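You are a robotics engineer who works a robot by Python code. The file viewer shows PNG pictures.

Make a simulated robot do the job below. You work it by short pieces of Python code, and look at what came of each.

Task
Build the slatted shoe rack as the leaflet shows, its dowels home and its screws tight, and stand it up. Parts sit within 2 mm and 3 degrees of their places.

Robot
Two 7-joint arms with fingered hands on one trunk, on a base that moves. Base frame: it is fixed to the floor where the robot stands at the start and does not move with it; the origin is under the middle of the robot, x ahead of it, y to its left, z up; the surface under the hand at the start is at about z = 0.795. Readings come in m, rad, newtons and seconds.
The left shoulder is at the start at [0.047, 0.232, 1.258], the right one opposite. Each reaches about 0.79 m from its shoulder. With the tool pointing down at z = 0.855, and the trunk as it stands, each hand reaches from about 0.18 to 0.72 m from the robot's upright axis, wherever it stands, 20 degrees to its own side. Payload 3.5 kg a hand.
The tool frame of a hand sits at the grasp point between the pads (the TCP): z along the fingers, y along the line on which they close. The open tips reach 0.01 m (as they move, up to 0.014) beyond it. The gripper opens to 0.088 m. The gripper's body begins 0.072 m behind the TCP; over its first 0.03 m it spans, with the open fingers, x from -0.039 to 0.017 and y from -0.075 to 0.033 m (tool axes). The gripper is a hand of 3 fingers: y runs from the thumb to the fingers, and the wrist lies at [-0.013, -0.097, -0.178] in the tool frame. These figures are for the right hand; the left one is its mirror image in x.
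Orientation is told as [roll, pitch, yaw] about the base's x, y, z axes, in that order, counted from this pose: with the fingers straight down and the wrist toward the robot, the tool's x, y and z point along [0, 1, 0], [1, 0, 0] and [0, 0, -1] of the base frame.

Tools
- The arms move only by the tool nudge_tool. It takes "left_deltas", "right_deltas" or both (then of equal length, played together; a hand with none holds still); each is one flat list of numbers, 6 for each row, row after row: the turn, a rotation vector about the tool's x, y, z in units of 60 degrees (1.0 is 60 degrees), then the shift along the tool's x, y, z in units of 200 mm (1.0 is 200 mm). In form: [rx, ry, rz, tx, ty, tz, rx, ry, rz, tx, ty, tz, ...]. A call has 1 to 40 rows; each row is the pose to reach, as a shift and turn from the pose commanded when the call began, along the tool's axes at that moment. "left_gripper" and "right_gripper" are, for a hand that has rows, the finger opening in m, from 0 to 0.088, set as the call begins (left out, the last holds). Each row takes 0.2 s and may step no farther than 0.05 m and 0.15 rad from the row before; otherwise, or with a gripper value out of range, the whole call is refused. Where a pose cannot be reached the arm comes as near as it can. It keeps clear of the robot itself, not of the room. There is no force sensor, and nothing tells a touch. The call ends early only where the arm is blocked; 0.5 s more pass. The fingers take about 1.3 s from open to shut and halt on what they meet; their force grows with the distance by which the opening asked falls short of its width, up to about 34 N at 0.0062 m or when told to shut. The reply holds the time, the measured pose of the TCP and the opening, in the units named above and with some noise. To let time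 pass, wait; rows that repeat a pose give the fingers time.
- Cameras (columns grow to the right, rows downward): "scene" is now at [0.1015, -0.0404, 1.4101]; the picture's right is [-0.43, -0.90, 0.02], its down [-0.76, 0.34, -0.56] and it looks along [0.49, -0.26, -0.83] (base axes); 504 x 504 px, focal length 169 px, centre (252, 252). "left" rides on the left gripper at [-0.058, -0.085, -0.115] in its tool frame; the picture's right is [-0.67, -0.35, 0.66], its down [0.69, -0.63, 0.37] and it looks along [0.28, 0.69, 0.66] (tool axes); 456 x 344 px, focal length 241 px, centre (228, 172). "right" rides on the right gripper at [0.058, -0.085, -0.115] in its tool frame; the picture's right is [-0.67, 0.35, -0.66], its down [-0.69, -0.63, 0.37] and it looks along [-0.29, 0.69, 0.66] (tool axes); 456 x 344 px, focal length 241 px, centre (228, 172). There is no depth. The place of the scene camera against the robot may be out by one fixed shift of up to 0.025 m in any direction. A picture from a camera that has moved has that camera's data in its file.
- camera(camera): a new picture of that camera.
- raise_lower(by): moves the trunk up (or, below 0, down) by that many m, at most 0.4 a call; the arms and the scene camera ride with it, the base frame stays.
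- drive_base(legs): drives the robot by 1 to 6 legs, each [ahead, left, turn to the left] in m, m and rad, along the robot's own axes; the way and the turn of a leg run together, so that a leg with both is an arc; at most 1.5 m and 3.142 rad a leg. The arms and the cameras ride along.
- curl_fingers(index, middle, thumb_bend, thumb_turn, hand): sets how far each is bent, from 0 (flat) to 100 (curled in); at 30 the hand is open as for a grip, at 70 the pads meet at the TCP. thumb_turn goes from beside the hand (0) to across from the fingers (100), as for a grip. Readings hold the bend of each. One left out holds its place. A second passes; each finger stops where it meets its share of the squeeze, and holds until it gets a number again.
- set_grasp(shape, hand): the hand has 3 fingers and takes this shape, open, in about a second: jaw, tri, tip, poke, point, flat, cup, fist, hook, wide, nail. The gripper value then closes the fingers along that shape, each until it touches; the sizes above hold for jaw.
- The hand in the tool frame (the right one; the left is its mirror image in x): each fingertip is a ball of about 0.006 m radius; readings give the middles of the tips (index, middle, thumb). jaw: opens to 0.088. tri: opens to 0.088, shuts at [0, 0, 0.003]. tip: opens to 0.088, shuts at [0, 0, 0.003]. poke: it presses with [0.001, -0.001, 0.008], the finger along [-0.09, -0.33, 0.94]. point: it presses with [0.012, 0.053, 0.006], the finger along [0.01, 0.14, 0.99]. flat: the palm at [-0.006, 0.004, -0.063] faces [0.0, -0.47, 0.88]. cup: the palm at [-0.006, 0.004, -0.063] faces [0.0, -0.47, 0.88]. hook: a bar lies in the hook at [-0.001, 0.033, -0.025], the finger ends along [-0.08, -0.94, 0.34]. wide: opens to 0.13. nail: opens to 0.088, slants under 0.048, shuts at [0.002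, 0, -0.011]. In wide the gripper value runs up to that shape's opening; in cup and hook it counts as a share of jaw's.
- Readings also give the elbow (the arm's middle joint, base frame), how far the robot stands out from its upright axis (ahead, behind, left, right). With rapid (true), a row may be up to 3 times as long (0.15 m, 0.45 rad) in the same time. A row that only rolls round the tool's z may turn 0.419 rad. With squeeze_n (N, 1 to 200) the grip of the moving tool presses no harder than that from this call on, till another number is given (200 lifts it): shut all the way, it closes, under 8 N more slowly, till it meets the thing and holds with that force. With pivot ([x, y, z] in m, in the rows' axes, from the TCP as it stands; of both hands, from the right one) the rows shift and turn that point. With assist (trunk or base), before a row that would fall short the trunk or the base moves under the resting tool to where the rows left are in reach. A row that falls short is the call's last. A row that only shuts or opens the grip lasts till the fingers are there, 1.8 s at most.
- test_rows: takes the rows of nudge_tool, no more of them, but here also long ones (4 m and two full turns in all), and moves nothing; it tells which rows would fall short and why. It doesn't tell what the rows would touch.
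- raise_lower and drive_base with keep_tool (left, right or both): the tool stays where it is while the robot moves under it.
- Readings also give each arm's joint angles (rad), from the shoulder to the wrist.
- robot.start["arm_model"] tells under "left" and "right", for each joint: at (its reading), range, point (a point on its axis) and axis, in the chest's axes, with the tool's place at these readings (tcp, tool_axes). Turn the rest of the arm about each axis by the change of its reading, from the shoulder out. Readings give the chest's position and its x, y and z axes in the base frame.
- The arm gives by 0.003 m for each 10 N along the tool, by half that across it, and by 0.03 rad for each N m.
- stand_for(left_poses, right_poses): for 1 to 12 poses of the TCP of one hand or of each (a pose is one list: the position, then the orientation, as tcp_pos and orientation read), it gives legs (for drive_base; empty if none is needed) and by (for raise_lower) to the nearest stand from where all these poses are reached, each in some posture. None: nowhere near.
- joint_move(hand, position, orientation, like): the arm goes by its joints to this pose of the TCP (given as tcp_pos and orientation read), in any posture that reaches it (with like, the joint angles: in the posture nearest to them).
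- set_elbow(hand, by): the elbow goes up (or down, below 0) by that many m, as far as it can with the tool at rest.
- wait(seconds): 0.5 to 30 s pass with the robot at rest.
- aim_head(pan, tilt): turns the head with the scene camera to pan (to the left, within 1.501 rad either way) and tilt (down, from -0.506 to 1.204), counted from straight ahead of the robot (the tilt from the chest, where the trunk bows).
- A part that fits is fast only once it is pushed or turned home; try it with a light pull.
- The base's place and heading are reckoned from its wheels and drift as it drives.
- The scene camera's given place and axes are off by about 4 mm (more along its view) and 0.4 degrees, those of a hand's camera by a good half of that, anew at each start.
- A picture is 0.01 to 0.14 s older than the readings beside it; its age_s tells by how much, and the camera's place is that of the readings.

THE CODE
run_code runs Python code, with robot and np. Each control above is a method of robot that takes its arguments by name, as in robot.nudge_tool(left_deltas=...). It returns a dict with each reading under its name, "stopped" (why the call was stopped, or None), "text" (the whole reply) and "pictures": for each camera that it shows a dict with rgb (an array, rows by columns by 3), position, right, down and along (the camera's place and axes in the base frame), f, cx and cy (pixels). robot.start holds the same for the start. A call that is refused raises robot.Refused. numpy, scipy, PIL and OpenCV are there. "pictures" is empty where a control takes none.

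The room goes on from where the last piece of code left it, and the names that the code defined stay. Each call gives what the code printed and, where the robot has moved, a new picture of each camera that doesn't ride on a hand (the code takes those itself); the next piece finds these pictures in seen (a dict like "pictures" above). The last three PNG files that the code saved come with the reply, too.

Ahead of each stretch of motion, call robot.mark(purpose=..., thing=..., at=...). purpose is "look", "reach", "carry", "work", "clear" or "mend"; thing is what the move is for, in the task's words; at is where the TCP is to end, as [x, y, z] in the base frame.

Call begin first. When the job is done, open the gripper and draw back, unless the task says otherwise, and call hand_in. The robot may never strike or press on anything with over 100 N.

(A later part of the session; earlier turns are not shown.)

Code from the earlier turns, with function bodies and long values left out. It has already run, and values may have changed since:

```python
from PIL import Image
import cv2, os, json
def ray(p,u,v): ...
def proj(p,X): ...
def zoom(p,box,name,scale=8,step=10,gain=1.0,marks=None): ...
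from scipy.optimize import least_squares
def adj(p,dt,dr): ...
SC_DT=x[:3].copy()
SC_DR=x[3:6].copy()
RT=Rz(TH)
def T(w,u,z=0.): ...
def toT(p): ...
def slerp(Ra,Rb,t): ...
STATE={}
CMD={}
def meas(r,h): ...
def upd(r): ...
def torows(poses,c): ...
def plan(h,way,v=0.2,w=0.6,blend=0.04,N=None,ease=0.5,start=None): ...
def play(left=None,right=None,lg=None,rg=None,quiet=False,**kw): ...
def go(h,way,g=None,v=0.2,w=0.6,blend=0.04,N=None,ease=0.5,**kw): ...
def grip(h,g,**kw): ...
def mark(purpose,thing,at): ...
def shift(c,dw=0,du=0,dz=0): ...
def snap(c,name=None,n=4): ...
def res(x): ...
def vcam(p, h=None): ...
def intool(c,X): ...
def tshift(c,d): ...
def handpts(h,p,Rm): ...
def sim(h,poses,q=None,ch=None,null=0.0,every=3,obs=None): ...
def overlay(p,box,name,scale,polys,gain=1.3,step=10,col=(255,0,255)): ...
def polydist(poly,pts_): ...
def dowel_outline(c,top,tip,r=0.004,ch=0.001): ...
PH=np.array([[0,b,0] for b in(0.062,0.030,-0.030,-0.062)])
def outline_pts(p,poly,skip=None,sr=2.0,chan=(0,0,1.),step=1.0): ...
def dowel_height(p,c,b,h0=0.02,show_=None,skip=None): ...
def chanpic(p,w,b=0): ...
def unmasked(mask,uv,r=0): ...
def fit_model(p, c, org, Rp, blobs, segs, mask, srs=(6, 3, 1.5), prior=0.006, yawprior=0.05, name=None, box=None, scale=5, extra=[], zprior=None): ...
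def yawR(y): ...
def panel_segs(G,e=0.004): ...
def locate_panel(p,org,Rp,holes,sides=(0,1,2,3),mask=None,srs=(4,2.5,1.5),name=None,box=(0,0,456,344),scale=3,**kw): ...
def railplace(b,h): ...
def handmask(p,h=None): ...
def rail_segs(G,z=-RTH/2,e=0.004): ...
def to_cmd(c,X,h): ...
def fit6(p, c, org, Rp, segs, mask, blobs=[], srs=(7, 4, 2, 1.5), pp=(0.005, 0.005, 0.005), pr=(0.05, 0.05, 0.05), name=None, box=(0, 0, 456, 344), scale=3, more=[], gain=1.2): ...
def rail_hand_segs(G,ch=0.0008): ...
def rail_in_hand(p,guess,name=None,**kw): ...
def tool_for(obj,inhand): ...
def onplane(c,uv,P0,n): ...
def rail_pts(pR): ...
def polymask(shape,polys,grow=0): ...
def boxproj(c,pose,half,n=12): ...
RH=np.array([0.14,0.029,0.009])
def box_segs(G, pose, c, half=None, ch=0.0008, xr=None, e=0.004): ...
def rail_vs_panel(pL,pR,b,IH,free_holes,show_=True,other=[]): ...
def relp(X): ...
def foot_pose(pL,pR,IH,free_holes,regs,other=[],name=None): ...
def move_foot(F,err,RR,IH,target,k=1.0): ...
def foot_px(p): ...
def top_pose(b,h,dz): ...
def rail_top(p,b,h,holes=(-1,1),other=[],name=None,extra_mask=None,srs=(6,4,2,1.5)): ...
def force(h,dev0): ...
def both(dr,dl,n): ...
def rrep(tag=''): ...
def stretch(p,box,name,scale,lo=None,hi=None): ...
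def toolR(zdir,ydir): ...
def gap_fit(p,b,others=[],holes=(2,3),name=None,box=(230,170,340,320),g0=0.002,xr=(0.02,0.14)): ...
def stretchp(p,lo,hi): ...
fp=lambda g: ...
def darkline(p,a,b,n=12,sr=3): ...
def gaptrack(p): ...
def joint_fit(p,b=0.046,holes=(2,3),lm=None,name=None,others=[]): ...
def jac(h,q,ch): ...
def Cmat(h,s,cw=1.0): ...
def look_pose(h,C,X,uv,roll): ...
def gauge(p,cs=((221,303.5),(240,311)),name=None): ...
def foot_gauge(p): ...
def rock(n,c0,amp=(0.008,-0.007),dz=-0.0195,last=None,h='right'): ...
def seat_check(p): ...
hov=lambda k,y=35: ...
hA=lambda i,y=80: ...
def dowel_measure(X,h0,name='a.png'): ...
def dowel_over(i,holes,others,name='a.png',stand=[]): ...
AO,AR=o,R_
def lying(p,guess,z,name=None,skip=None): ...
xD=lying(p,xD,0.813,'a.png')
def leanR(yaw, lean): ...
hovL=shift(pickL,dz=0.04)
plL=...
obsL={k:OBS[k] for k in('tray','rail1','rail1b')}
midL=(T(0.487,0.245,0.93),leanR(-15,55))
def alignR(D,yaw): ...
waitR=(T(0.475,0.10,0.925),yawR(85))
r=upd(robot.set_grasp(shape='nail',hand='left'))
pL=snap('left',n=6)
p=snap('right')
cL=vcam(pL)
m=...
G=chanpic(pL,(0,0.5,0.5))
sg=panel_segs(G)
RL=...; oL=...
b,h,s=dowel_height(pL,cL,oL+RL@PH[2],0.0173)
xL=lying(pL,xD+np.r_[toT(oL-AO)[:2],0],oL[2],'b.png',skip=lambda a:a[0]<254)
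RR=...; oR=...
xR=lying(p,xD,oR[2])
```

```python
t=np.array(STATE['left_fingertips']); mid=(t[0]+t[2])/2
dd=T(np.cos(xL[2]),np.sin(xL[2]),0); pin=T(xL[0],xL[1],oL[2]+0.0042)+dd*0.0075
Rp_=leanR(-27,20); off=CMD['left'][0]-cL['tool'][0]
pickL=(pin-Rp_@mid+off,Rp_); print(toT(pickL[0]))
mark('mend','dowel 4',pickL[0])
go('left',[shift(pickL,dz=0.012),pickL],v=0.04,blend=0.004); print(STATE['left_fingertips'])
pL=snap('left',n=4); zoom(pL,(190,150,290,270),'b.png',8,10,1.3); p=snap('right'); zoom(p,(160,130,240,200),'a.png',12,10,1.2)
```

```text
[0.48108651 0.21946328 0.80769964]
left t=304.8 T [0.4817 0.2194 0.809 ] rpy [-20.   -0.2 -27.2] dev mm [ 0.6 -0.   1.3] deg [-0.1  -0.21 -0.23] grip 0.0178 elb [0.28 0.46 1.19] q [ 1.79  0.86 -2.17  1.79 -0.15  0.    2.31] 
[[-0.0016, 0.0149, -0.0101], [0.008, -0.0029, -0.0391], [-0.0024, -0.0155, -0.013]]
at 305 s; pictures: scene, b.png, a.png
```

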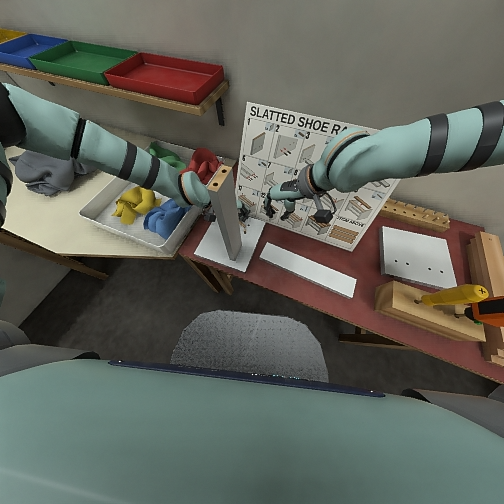

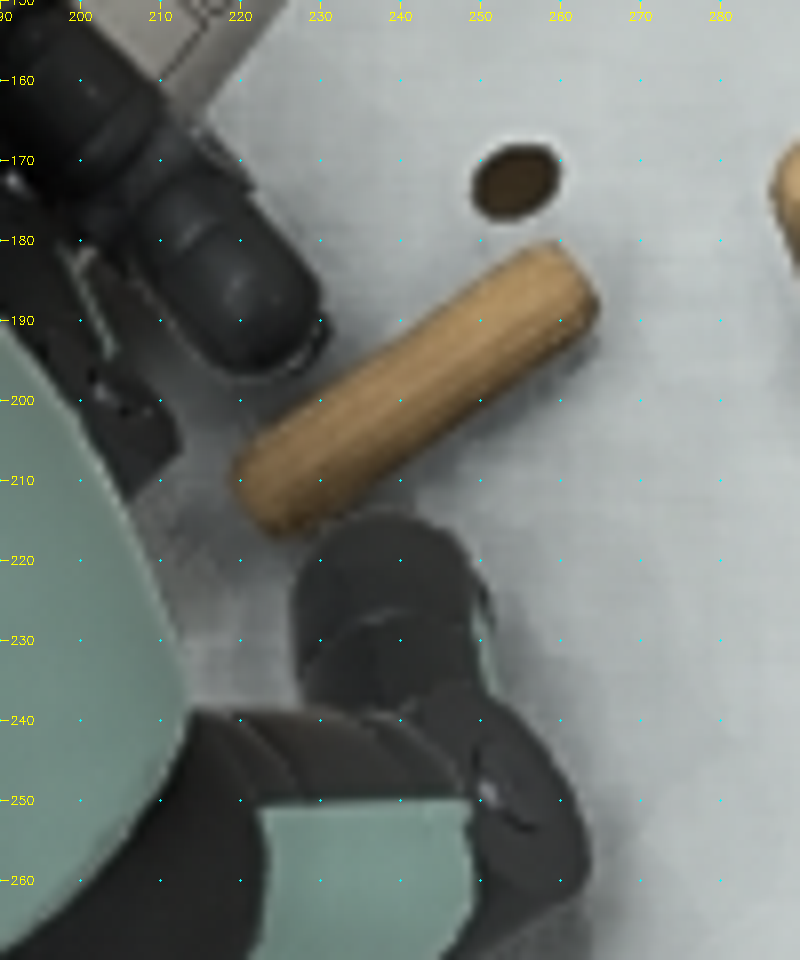

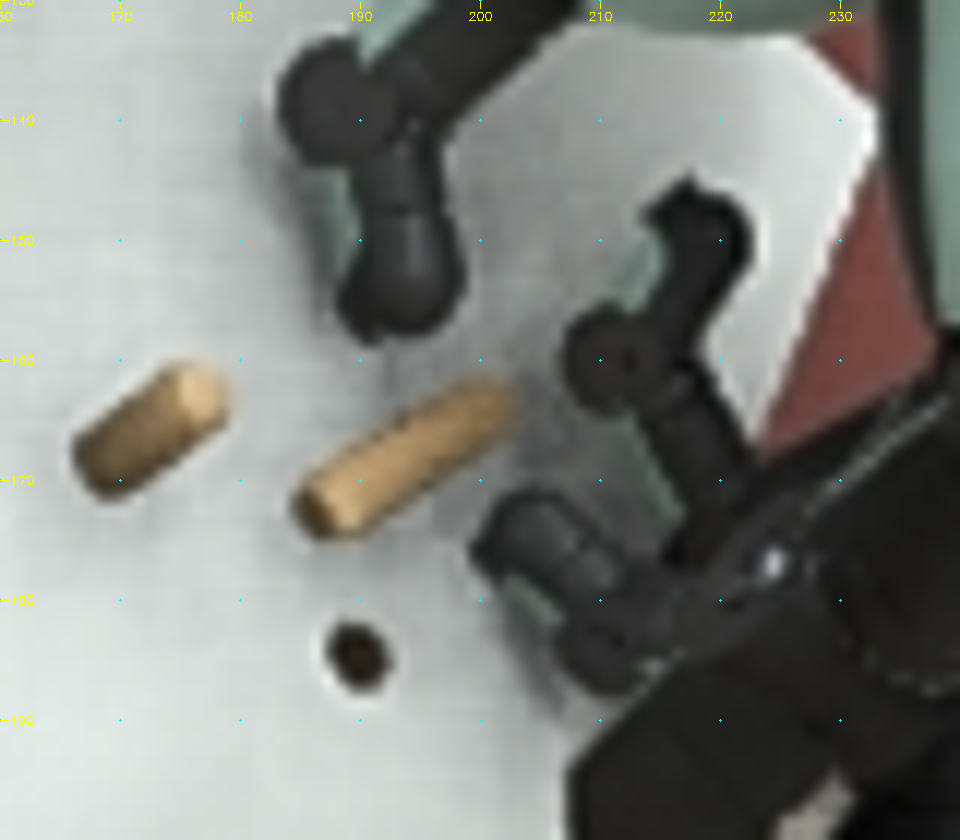

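```python
a=shift(pickL,dz=-0.0012)
play(left=[a],quiet=True); print(STATE['left_fingertips'],(meas(STATE,'left')[0]-a[0])[2])
grip('left',0.0,squeeze_n=5); print(STATE['left_fingertips'])
play(left=[shift(a,dz=0.004),shift(a,dz=0.011),shift(a,dz=0.018)]); print(STATE['left_fingertips'])
pL=snap('left',n=4); zoom(pL,(190,150,290,270),'b.png',8,10,1.3); p=snap('right'); zoom(p,(160,120,240,190),'a.png',12,10,1.2)
```

```text
[[-0.0022, 0.0147, -0.0115], [0.008, -0.0029, -0.0391], [-0.0024, -0.0155, -0.013]] 0.002500359317919698
left t=306.5 T [0.4812 0.219  0.8088] rpy [-19.9  -0.2 -27.2] dev mm [ 0.1 -0.5  2.3] deg [-0.05 -0.23 -0.17] grip 0.0084 elb [0.28 0.46 1.19] q [ 1.79  0.86 -2.17  1.78 -0.15  0.    2.31] 
[[-0.0022, 0.0078, -0.0109], [0.008, -0.0029, -0.0391], [-0.0022, -0.0116, -0.0116]]
left t=307.5 T [0.481  0.2186 0.825 ] rpy [-19.9  -0.2 -27.2] dev mm [-0.1 -0.9  0.5] deg [-0.05 -0.23 -0.17] grip 0.003 elb [0.28 0.46 1.2 ] q [ 1.84  0.88 -2.19  1.82 -0.13  0.01  2.32] 
[[-0.0028, 0.0063, -0.0095], [0.007, -0.0029, -0.0445], [-0.0021, -0.01, -0.0117]]
at 308 s; pictures: scene, b.png, a.png
```

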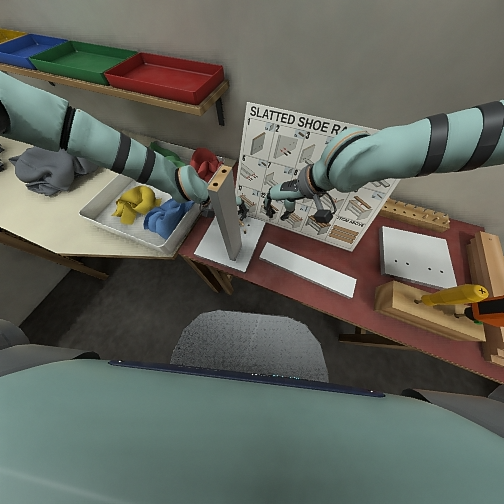

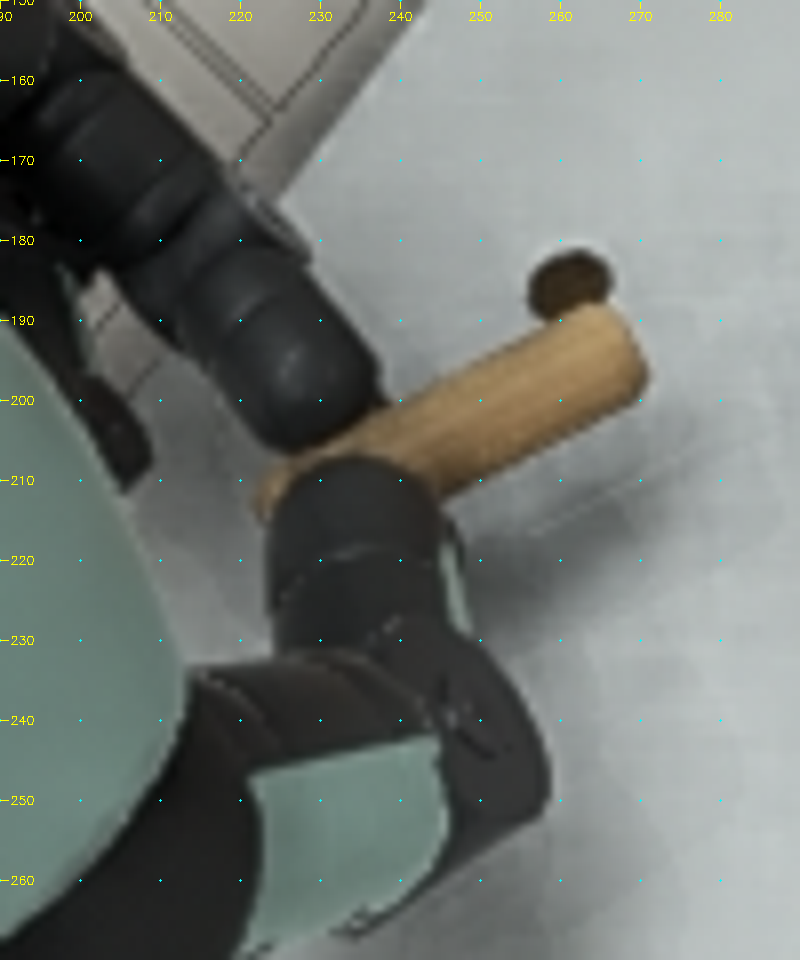

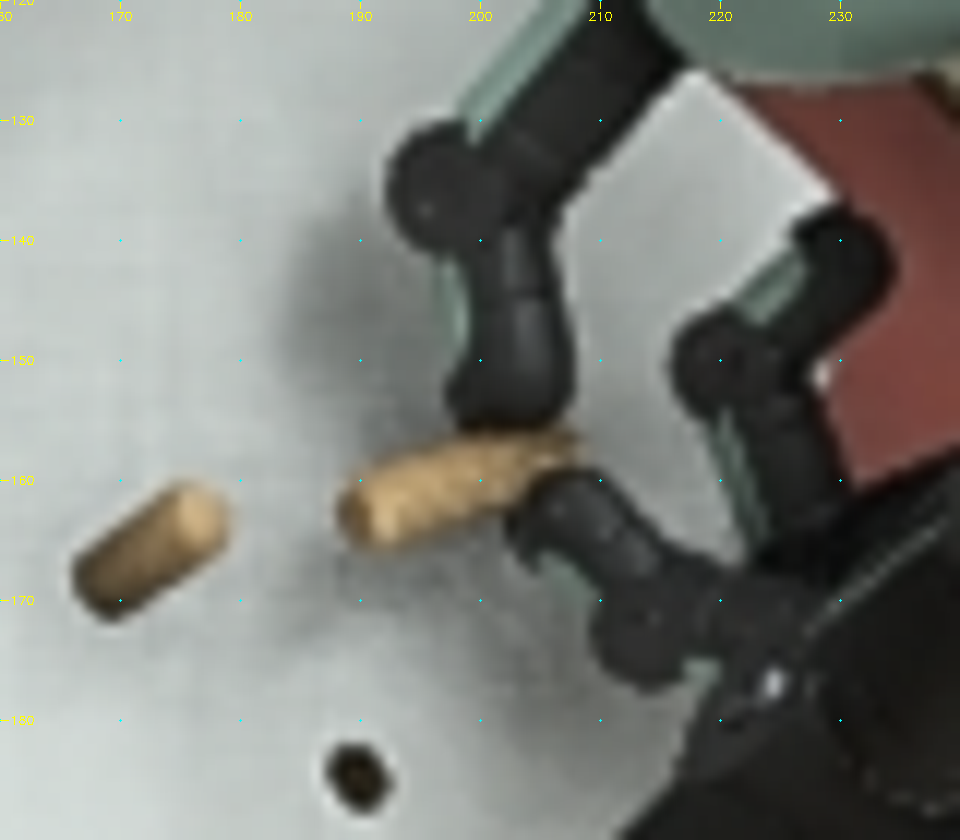

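```python
def dowel3d(views,mid0,D0,prior=0.004,names=None):
    # views: (p,c,skip); returns centre and direction (toward the free end)
    e1=np.cross(D0,[0.2,0.3,0.9]); e1/=np.linalg.norm(e1); e2=np.cross(D0,e1); x=np.zeros(5)
    def ends(x): D=D0+x[3]*e1+x[4]*e2; D/=np.linalg.norm(D); m_=mid0+x[:3]; return m_+0.015*D,m_-0.015*D
    for sr in(6,3,1.5):
        Es=[outline_pts(p_,dowel_outline(c_,*ends(x),r=0.0038),sr=sr,skip=sk,chan=chn) for p_,c_,sk,chn in views]
        s=least_squares(lambda x:np.concatenate([polydist(dowel_outline(v[1],*ends(x),r=0.0038),E)/0.4 for v,E in zip(views,Es) if len(E)]+[x[:3]/prior,x[3:]/0.3]),x,loss='soft_l1',x_scale=[1e-3]*3+[.03]*2); x=s.x
    a,b=ends(x)
    if names:
        for v,E,n_ in zip(views,Es,names):
            u,v_=proj(v[1],(a+b)/2).astype(int); overlay(v[0],(u-35,v_-35,u+35,v_+35),n_,12,[dowel_outline(v[1],a,b,r=0.0038)]+list(E),gain=1.2)
    print(' n',[len(E) for E in Es],'rms %.2f'%(np.std(s.fun)*.4)); return a,(a-b)/0.03
def darkskip(p,thr=60,grow=1):
    m=cv2.dilate((p['rgb'][...,0]<thr).astype(np.uint8),np.ones((2*grow+1,2*grow+1),np.uint8))>0; return lambda a:not unmasked(m,a,0.5)[0]
cL=vcam(pL); cR=vcam(p); dLR=oL+RL@PH[3]-oR-RR@PH[3]; cR2=dict(cR); cR2['position']=cR['position']+dLR
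t=np.array(STATE['left_fingertips']); pinW=cL['tool'][0]+cL['tool'][1]@((t[0]+t[2])/2)
topW,DW=dowel3d([(pL,cL,lambda a:a[0]<246,(0,0,1.)),(p,cR2,lambda a:a[0]>199,(0,0,1.))],pinW-dd*0.008,-dd,names=['a.png','b.png'])
topL=intool(cL,topW); DL=cL['tool'][1].T@DW; print(topL.round(4),DL.round(3),toT(DW).round(3))
```

```text
n [22, 11] rms 0.54
[-0.024   0.0002 -0.    ] [-0.93  -0.117  0.348] [-0.558 -0.83  -0.01 ]
at 308 s; pictures: a.png, b.png
```

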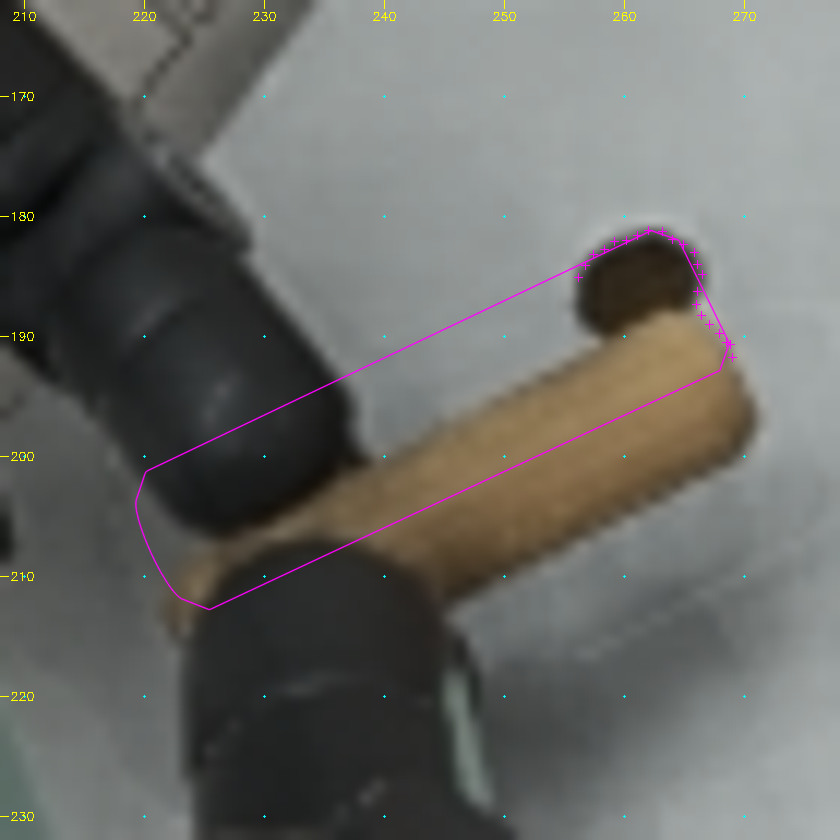

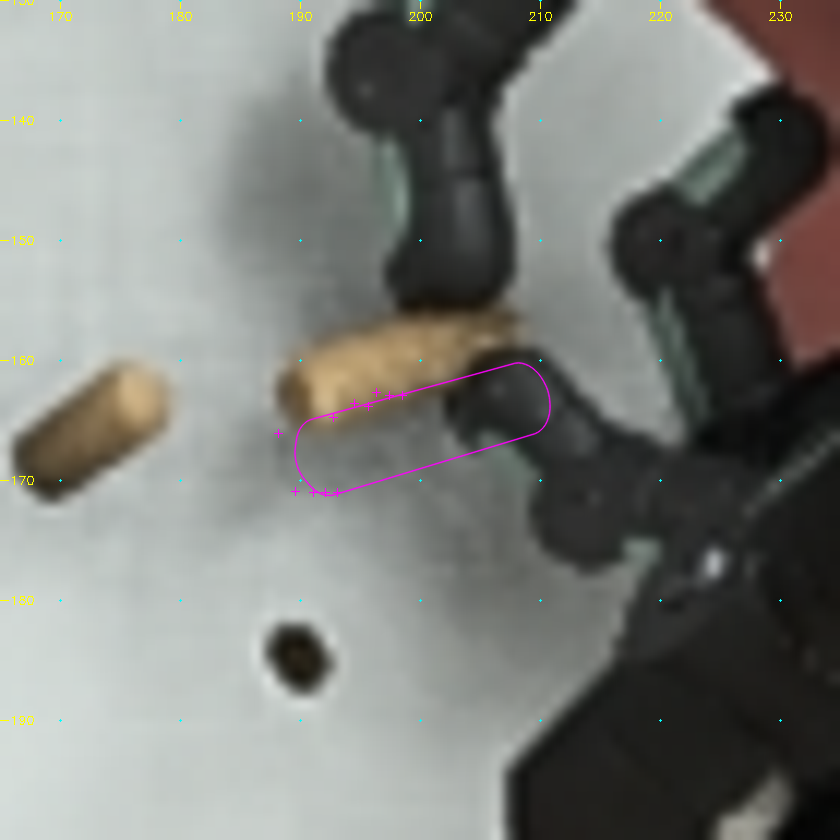

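```python
def tri2(obs):
    A=np.zeros((3,3));b=np.zeros(3)
    for c_,uv in obs:
        o_,n=ray(c_,*uv); M=np.eye(3)-np.outer(n,n); A+=M; b+=M@o_
    X=np.linalg.solve(A,b); return X,[np.round(proj(c_,X)-uv,1).tolist() for c_,uv in obs]
Xa,ra=tri2([(cL,(268,193.2)),(cR2,(190.5,162.6))]); Xb,rb=tri2([(cL,(223.5,215)),(cR2,(206.5,158.6))]); print(ra,rb,np.linalg.norm(Xa-Xb))
D0=(Xa-Xb)/np.linalg.norm(Xa-Xb)
sat=(-1.,0,1.)
def dowel3d(views,mid0,D0,prior=0.002,names=None,srs=(2.5,1.5)):
    e1=np.cross(D0,[0.2,0.3,0.9]); e1/=np.linalg.norm(e1); e2=np.cross(D0,e1); x=np.zeros(5)
    def ends(x): D=D0+x[3]*e1+x[4]*e2; D/=np.linalg.norm(D); m_=mid0+x[:3]; return m_+0.015*D,m_-0.015*D
    for sr in srs:
        Es=[outline_pts(p_,dowel_outline(c_,*ends(x),r=0.0038),sr=sr,skip=sk,chan=chn) for p_,c_,sk,chn in views]
        s=least_squares(lambda x:np.concatenate([polydist(dowel_outline(v[1],*ends(x),r=0.0038),E)/0.4 for v,E in zip(views,Es) if len(E)]+[x[:3]/prior,x[3:]/0.2]),x,loss='soft_l1',x_scale=[1e-3]*3+[.03]*2); x=s.x
    a,b=ends(x)
    if names:
        for v,E,n_ in zip(views,Es,names):
            u,v_=proj(v[1],(a+b)/2).astype(int); overlay(v[0],(u-35,v_-35,u+35,v_+35),n_,12,[dowel_outline(v[1],a,b,r=0.0038)]+list(E),gain=1.2)
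    print(' n',[len(E) for E in Es],'rms %.2f'%(np.std(s.fun)*.4)); return a,(a-b)/0.03
topW,DW=dowel3d([(pL,cL,lambda a:a[0]<246,sat),(p,cR2,lambda a:a[0]>199,sat)],Xa-D0*0.015,D0,names=['a.png','b.png'])
topL=intool(cL,topW); DL=cL['tool'][1].T@DW; print(topL.round(4),DL.round(3),toT(DW).round(3),'pinch to top',(topW-pinW)@DW)
```

```text
[[0.1, 0.0], [0.0, 0.0]] [[0.9, 0.4], [0.4, 0.1]] 0.02859522638599883
 n [0, 0] rms 0.00
[-0.023  -0.0058 -0.0024] [-0.949 -0.121  0.292] [-0.561 -0.827  0.049] pinch to top 0.022369958273588446
at 308 s; pictures: a.png, b.png
```

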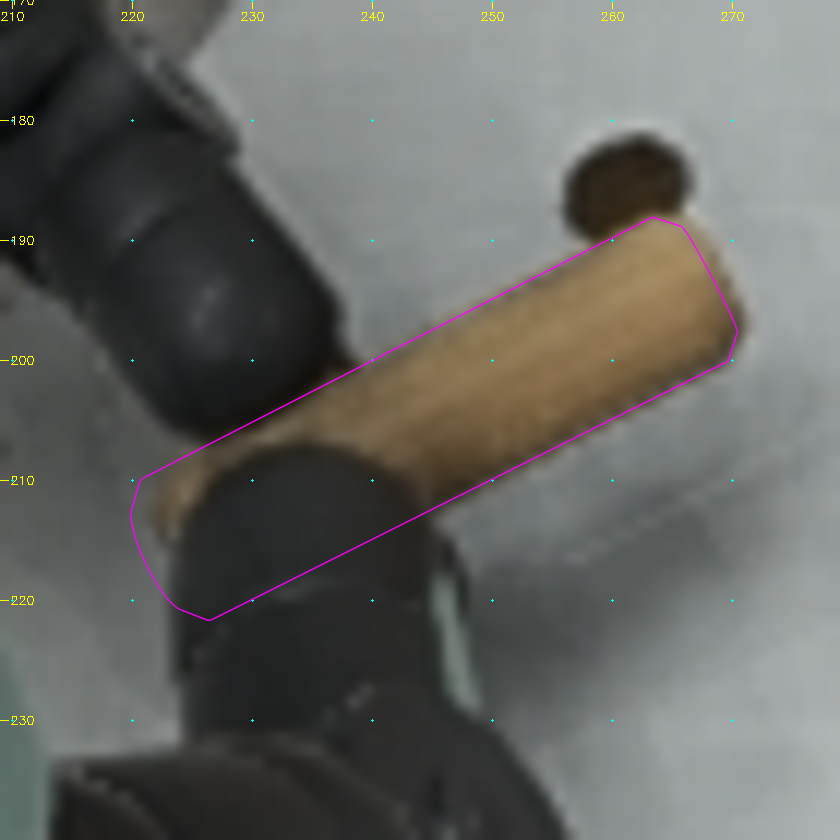

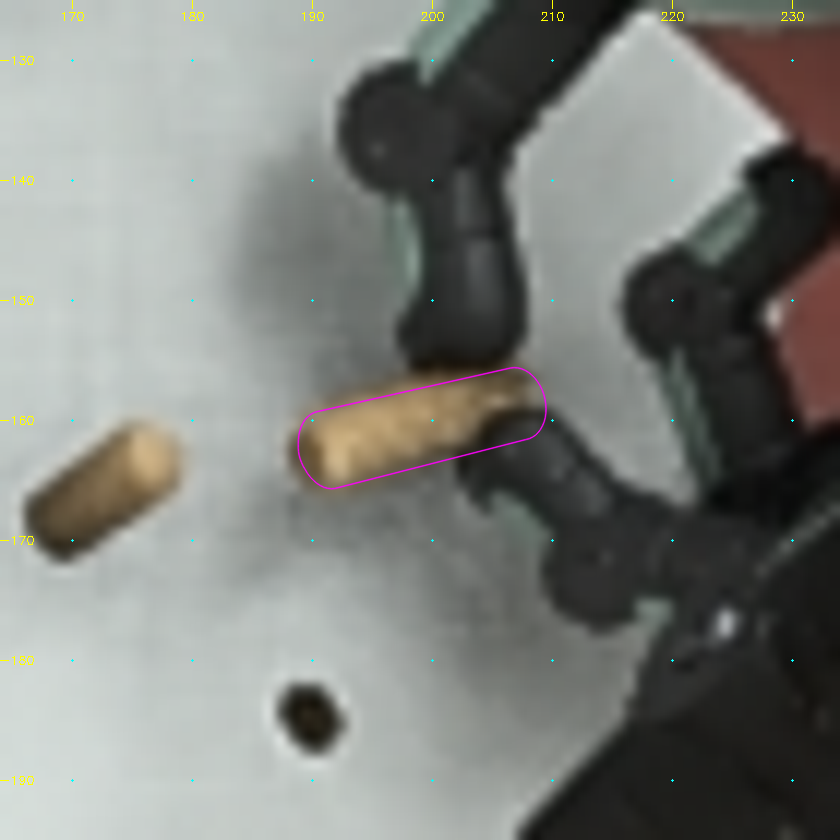

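```python
HL=(T(0.485,0.25,0.96),leanR(28,88)); D=HL[1]@DL; topH=HL[0]+HL[1]@topL-[0,0,0.002]; print(toT(D).round(2))
HR=(topH-D*0.004,alignR(D,98)); preR=tshift(HR,[0,0,-0.032])
plO=plan('left',[shift(CMD['left'],dz=0.02),midL,HL],v=0.15,w=0.6); n=len(plO)
plR=plan('right',[(T(0.485,0.13,1.0),slerp(waitR[1],HR[1],0.6)),preR],N=n-4); plR=[CMD['right']]*6+plR
sim('left',plO,obs=obsL,every=4); sim('right',plR,every=4)
print([round(min(np.linalg.norm(a-b)-ra-rb for a,ra in handpts('left',*pl_) for b,rb in handpts('right',*pr_)),3) for pl_,pr_ in zip(plO+[plO[-1]]*2,plR)])
r=robot.test_rows(left_deltas=torows(plO+[plO[-1]]*3,CMD['left']),right_deltas=torows(plR+[HR],CMD['right'])); print(r['text'])
```

```text
[ 0.05 -0.34  0.94]
0 [0.481 0.219 0.83 ] e0.000 [ 1.86  0.87 -2.2   1.81 -0.12  0.02  2.32] m0.36 elb [0.28 0.46 1.2 ] {'tray': 0.074, 'rail1': 0.036, 'rail1b': 0.025, 'leaf': 0.027, 'body': 0.269}
4 [0.485 0.235 0.897] e0.000 [ 1.73  1.09 -1.97  1.77 -0.08  0.38  2.28] m0.59 elb [0.23 0.51 1.19] {'tray': 0.078, 'rail1': 0.089, 'rail1b': 0.073, 'leaf': 0.05, 'body': 0.296}
8 [0.486 0.246 0.938] e0.000 [ 1.37  1.25 -1.6   1.85  0.23  0.36  2.19] m0.66 elb [0.18 0.54 1.14] {'tray': 0.057, 'rail1': 0.107, 'rail1b': 0.08, 'leaf': 0.068, 'body': 0.301}
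12 [0.485 0.249 0.953] e0.000 [ 0.58  1.08 -0.74  2.04  0.55 -0.08  1.99] m0.47 elb [0.09 0.53 0.99] {'tray': 0.025, 'rail1': 0.09, 'rail1b': 0.068, 'leaf': 0.087, 'body': 0.269}
15 [0.485 0.25  0.96 ] e0.000 [ 0.35  0.83 -0.49  2.11  0.49 -0.26  2.02] m0.41 elb [0.06 0.49 0.92] {'tray': 0.021, 'rail1': 0.082, 'rail1b': 0.06, 'leaf': 0.095, 'body': 0.245}
0 [0.475 0.1   0.925] e0.000 [ 1.83  1.04 -1.74  2.09  1.58 -0.61  0.5 ] m0.42 elb [ 0.48 -0.26  1.22] {'yellow': 0.151, 'orange': 0.153, 'rail1': 0.098, 'tray': 0.244, 'rail1b': 0.065, 'leaf': 0.096, 'body': 0.201}
4 [0.475 0.1   0.925] e0.000 [ 1.83  1.04 -1.74  2.09  1.58 -0.61  0.5 ] m0.42 elb [ 0.48 -0.26  1.22] {'yellow': 0.151, 'orange': 0.153, 'rail1': 0.098, 'tray': 0.244, 'rail1b': 0.065, 'leaf': 0.096, 'body': 0.201}
8 [0.478 0.109 0.948] e0.000 [ 1.83  1.07 -1.7   2.08  1.69 -0.57  0.35] m0.44 elb [ 0.47 -0.27  1.22] {'yellow': 0.152, 'orange': 0.153, 'rail1': 0.098, 'tray': 0.249, 'rail1b': 0.062, 'leaf': 0.105, 'body': 0.205}
12 [0.483 0.171 1.003] e0.000 [ 1.77  0.99 -1.51  1.93  2.   -0.52 -0.04] m0.58 elb [ 0.48 -0.25  1.21] {'yellow': 0.145, 'orange': 0.152, 'rail1': 0.09, 'tray': 0.233, 'rail1b': 0.051, 'leaf': 0.128, 'body': 0.226}
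16 [0.481 0.236 1.007] e0.000 [ 1.73  0.8  -1.44  1.76  2.03 -0.49 -0.14] m0.76 elb [ 0.49 -0.2   1.18] {'yellow': 0.142, 'orange': 0.163, 'rail1': 0.08, 'tray': 0.183, 'rail1b': 0.05, 'leaf': 0.132, 'body': 0.247}
17 [0.48  0.239 1.007] e0.000 [ 1.73  0.79 -1.44  1.75  2.03 -0.49 -0.14] m0.77 elb [ 0.49 -0.19  1.18] {'yellow': 0.142, 'orange': 0.164, 'rail1': 0.078, 'tray': 0.182, 'rail1b': 0.05, 'leaf': 0.132, 'body': 0.248}
[np.float64(0.079), np.float64(0.079), np.float64(0.082), np.float64(0.085), np.float64(0.088), np.float64(0.085), np.float64(0.084), np.float64(0.084), np.float64(0.085), np.float64(0.088), np.float64(0.091), np.float64(0.082), np.float64(0.063), np.float64(0.043), np.float64(0.029), np.float64(0.022), np.float64(0.019), np.float64(0.019)]
every row is in reach
left fingertips at the last pose, as now bent (base frame): [[0.54, 0.108, 0.964], [0.525, 0.141, 0.954], [0.524, 0.107, 0.963]]
right fingertips at the last pose, as now bent (base frame): [[0.525, 0.116, 0.979], [0.539, 0.114, 0.979], [0.528, 0.087, 0.969]]
at 308 s; pictures: scene
```

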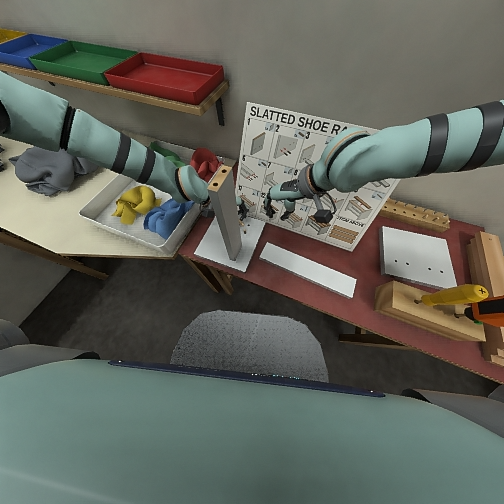

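```python
mark('mend','dowel 4',preR[0])
play(left=plO,right=plR); print(STATE['left_fingertips'],STATE['right_fingertips'])
pL=snap('left',n=6); zoom(pL,(190,130,330,270),'b.png',7,10,1.3); p=snap('right',n=6); zoom(p,(150,160,270,280),'a.png',8,10,1.3)
```

```text
left t=312.0 T [0.4842 0.2493 0.9604] rpy [-88.3   0.1  27.8] dev mm [-0.8 -0.7  0.4] deg [-0.29 -0.09 -0.17] grip 0.0 elb [0.06 0.48 0.92] q [ 0.34  0.83 -0.47  2.12  0.52 -0.26  1.98] 
right t=312.0 T [0.4779 0.2393 1.006 ] rpy [ -0.2 -19.9  97.8] dev mm [-2.5  0.3 -1.3] deg [-0.36 -0.04 -0.18] grip 0.0164 elb [ 0.49 -0.2   1.18] q [ 1.74  0.8  -1.44  1.76  1.99 -0.49 -0.09] 
[[-0.0041, 0.002, -0.0113], [0.0076, -0.0023, -0.0482], [-0.0021, -0.0071, -0.0117]] [[0.0067, 0.0155, 0.0029], [-0.0066, 0.0144, 0.0035], [-0.0003, -0.0143, 0.0031]]
at 313 s; pictures: scene, b.png, a.png
```

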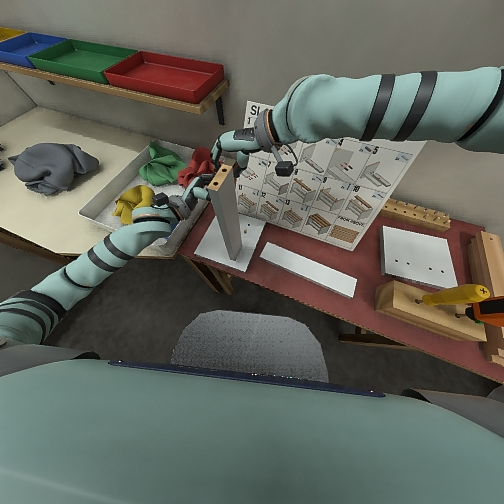

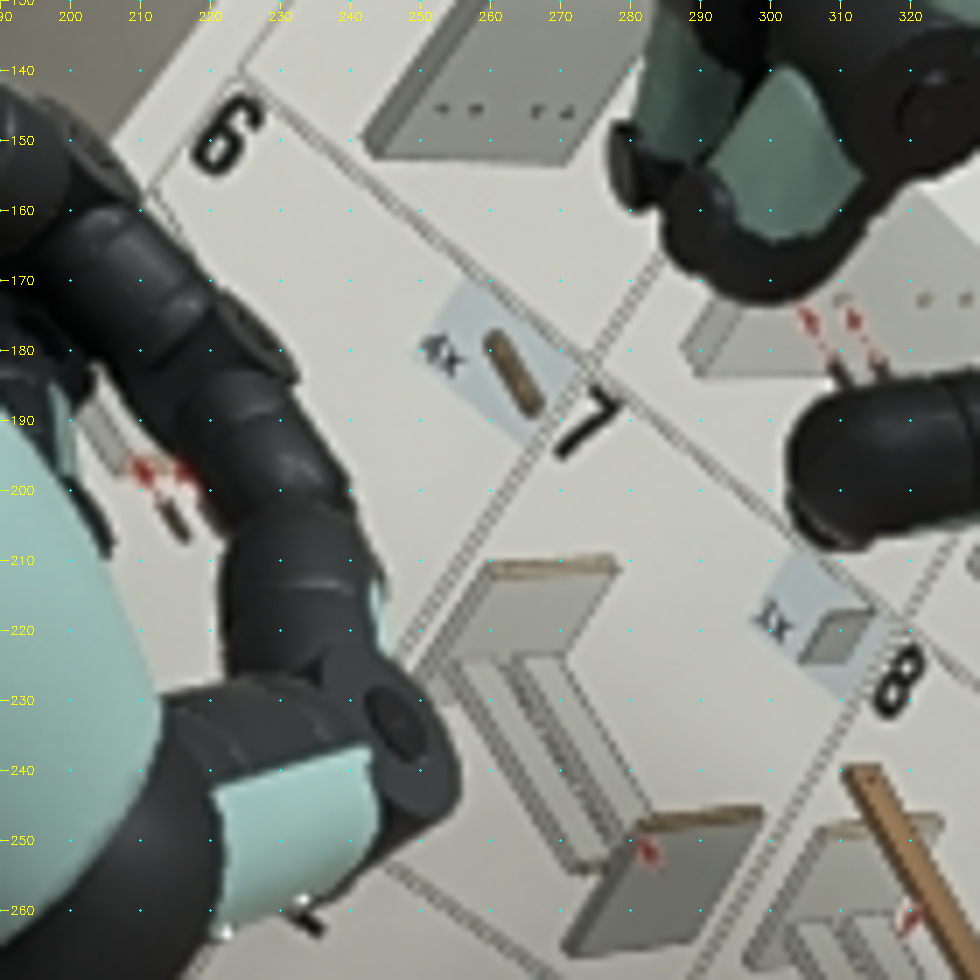

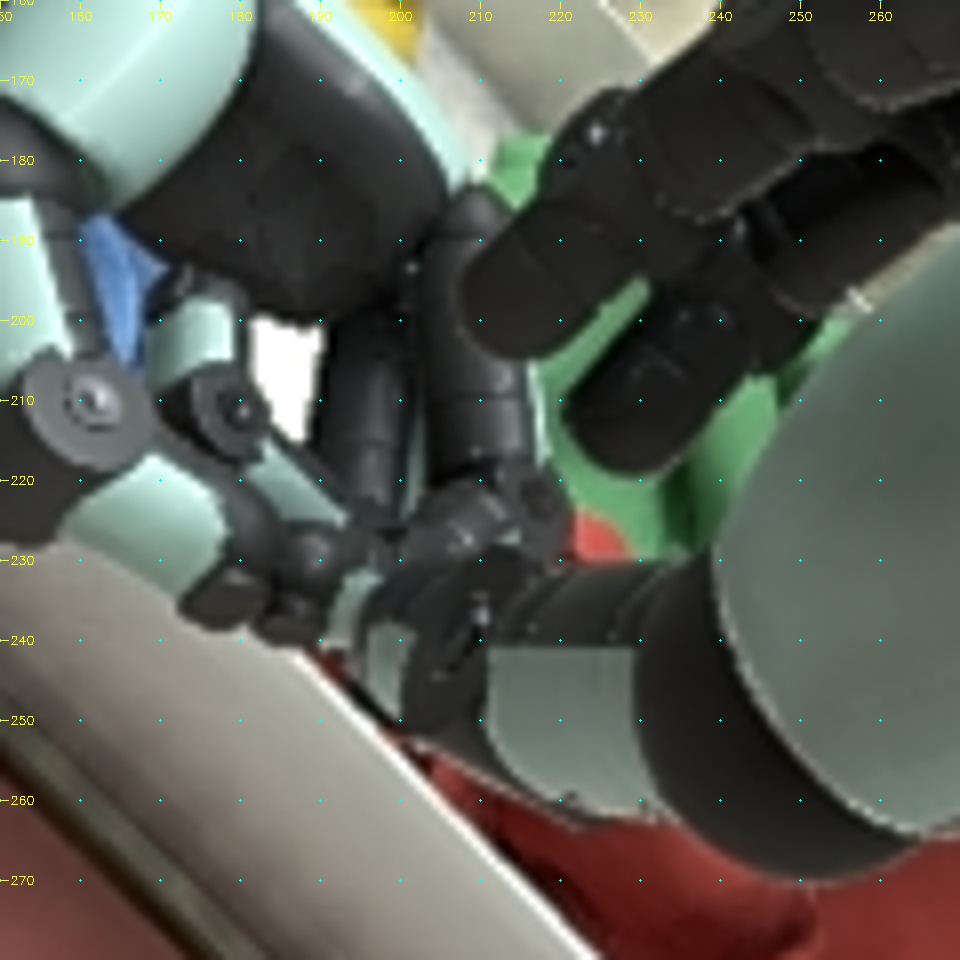

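```python
pS=snap('scene',n=10); zoom(pS,(130,150,330,310),'a.png',6,10,1.3); zoom(p,(0,0,456,344),'b.png',3,50,1.3); zoom(pL,(0,0,456,344),'c.png',2,50,1.2)
```

```text
at 313 s; pictures: a.png, b.png, c.png
```

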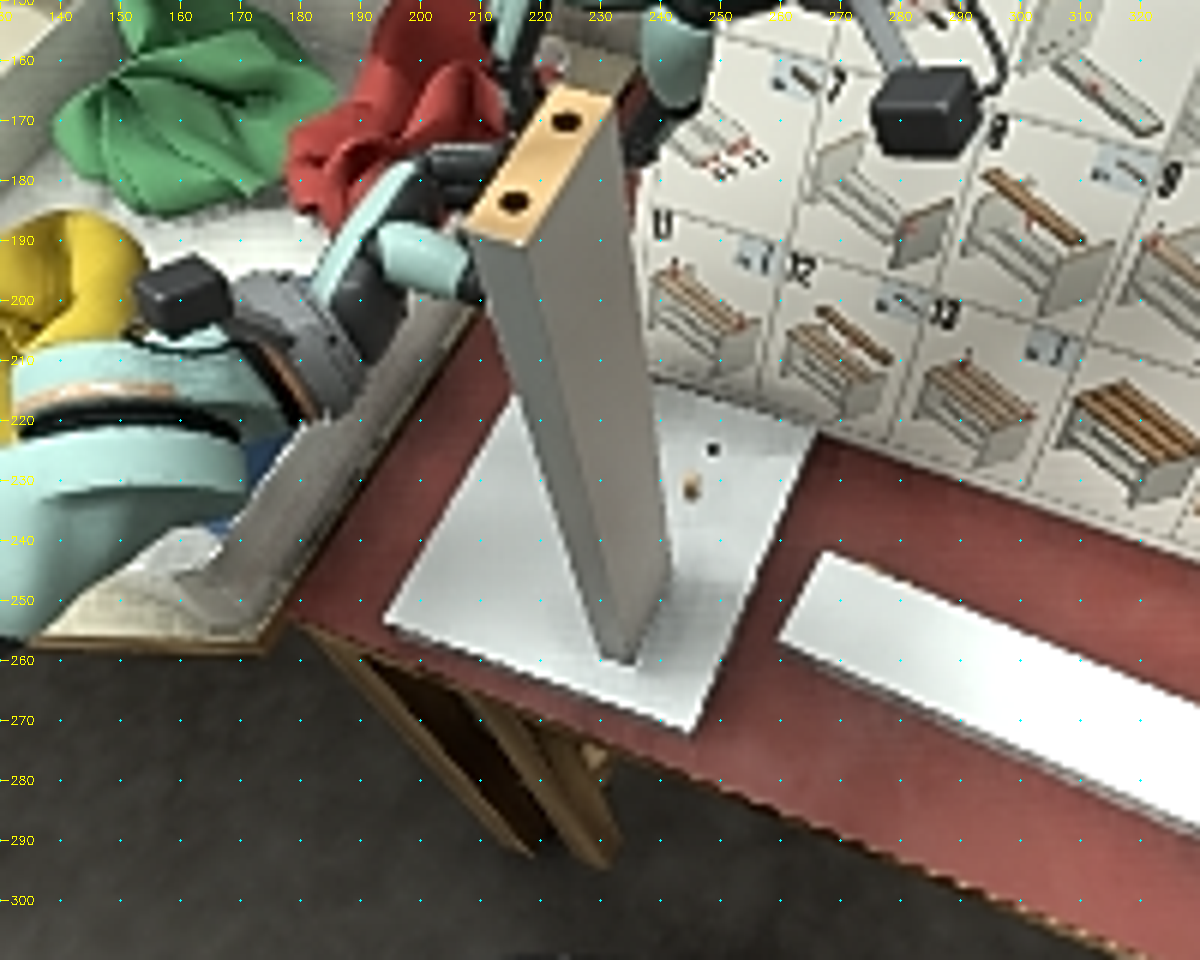

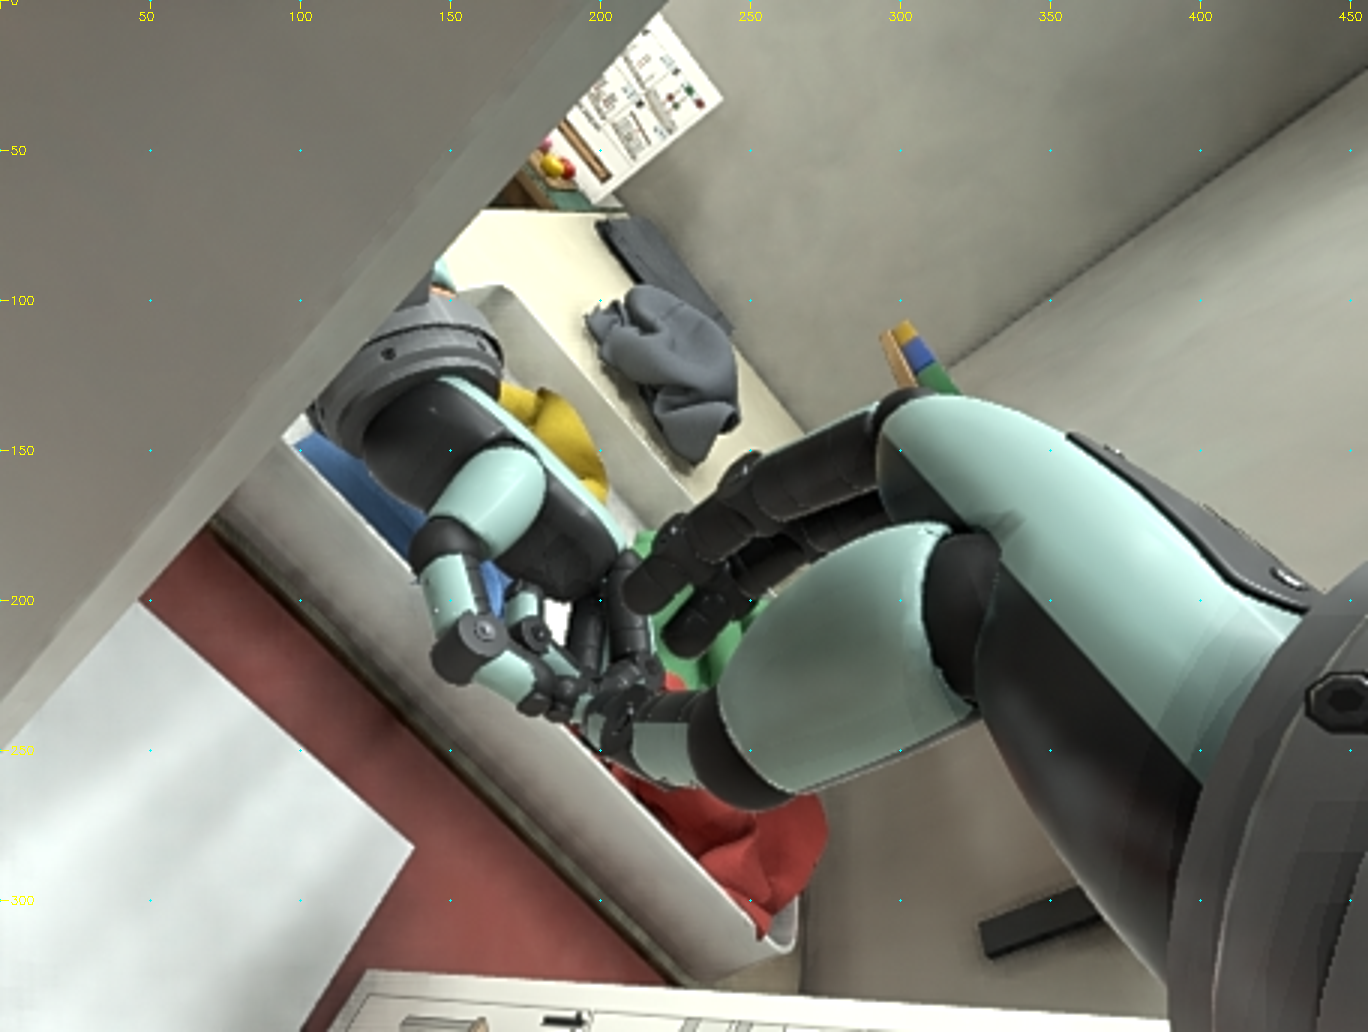

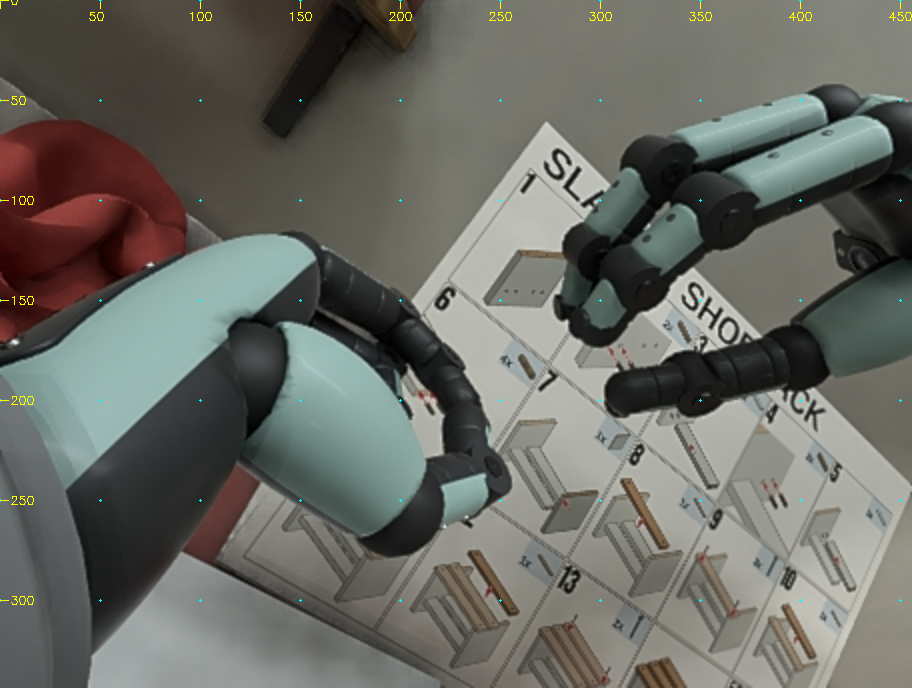

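```python
pSa=adj(pS,SC_DT,SC_DR); cR=vcam(p); cL=vcam(pL)
def topview(c,pic,z,wr,ur,res=0.0008):
    ws=np.arange(wr[1],wr[0],-res); us=np.arange(ur[1],ur[0],-res); W,U=np.meshgrid(ws,us,indexing='ij')
    X=np.stack([W,U,np.full_like(W,z)],-1).reshape(-1,3)@RT.T; uv=proj(c,X).astype(np.float32)-0.5; uv[((X-c['position'])@c['along'])<0.01]=-10
    return cv2.remap(np.clip(pic['rgb']*1.2,0,255).astype(np.uint8),uv[:,0].reshape(W.shape),uv[:,1].reshape(W.shape),cv2.INTER_CUBIC)
ims=[topview(c_,p_,0.815,(0.30,0.62),(0.08,0.40)) for c_,p_ in((pSa,pS),(cR,p),(cL,pL))]
Image.fromarray(np.hstack(ims)).save('a.png')
zoom(pS,(0,200,504,400),'b.png',3,50,2.0)
```

```text
at 313 s; pictures: a.png, b.png
```

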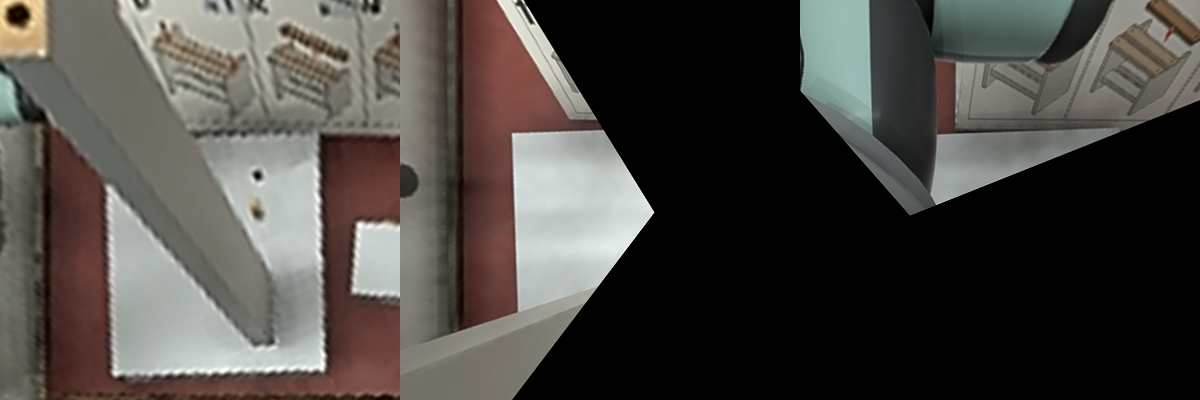

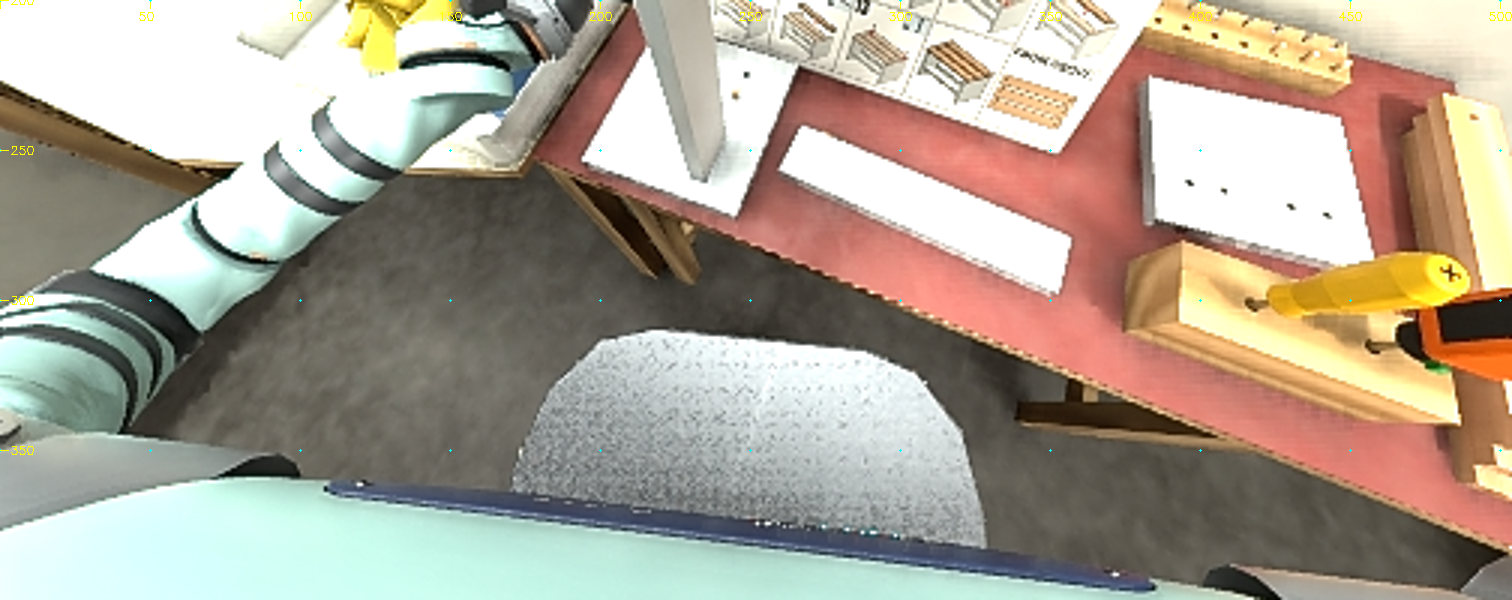

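```python
lookR=(T(0.535,0.135,0.945),yawR(95)); pl=plan('right',[(T(0.50,0.17,1.0),slerp(CMD['right'][1],lookR[1],0.5)),lookR]); sim('right',pl,every=3)
mark('look','dowel 4',lookR[0])
play(right=pl); p=snap('right',n=6); zoom(p,(0,0,456,344),'b.png',3,50,1.2)
```

```text
0 [0.483 0.231 1.006] e0.000 [ 1.72  0.81 -1.43  1.76  2.03 -0.53 -0.13] m0.75 elb [ 0.49 -0.2   1.18] {'yellow': 0.14, 'orange': 0.161, 'rail1': 0.084, 'tray': 0.187, 'rail1b': 0.051, 'leaf': 0.13, 'body': 0.248}
3 [0.52  0.15  0.969] e0.000 [ 1.74  0.94 -1.51  1.77  2.13 -0.76 -0.12] m0.73 elb [ 0.49 -0.23  1.19] {'yellow': 0.14, 'orange': 0.151, 'rail1': 0.126, 'tray': 0.225, 'rail1b': 0.086, 'leaf': 0.079, 'body': 0.262}
5 [0.535 0.135 0.945] e0.000 [ 1.73  0.92 -1.55  1.72  2.13 -0.82 -0.14] m0.73 elb [ 0.49 -0.23  1.19] {'yellow': 0.137, 'orange': 0.149, 'rail1': 0.142, 'tray': 0.222, 'rail1b': 0.103, 'leaf': 0.054, 'body': 0.276}
right t=314.3 T [0.5333 0.1347 0.9439] rpy [ 0.1  0.3 95. ] dev mm [-1.7 -0.3 -1.1] deg [-0.3   0.09  0.04] grip 0.0164 elb [ 0.49 -0.23  1.19] q [ 1.75  0.92 -1.57  1.74  2.13 -0.81 -0.12]
at 314 s; pictures: scene, b.png
```

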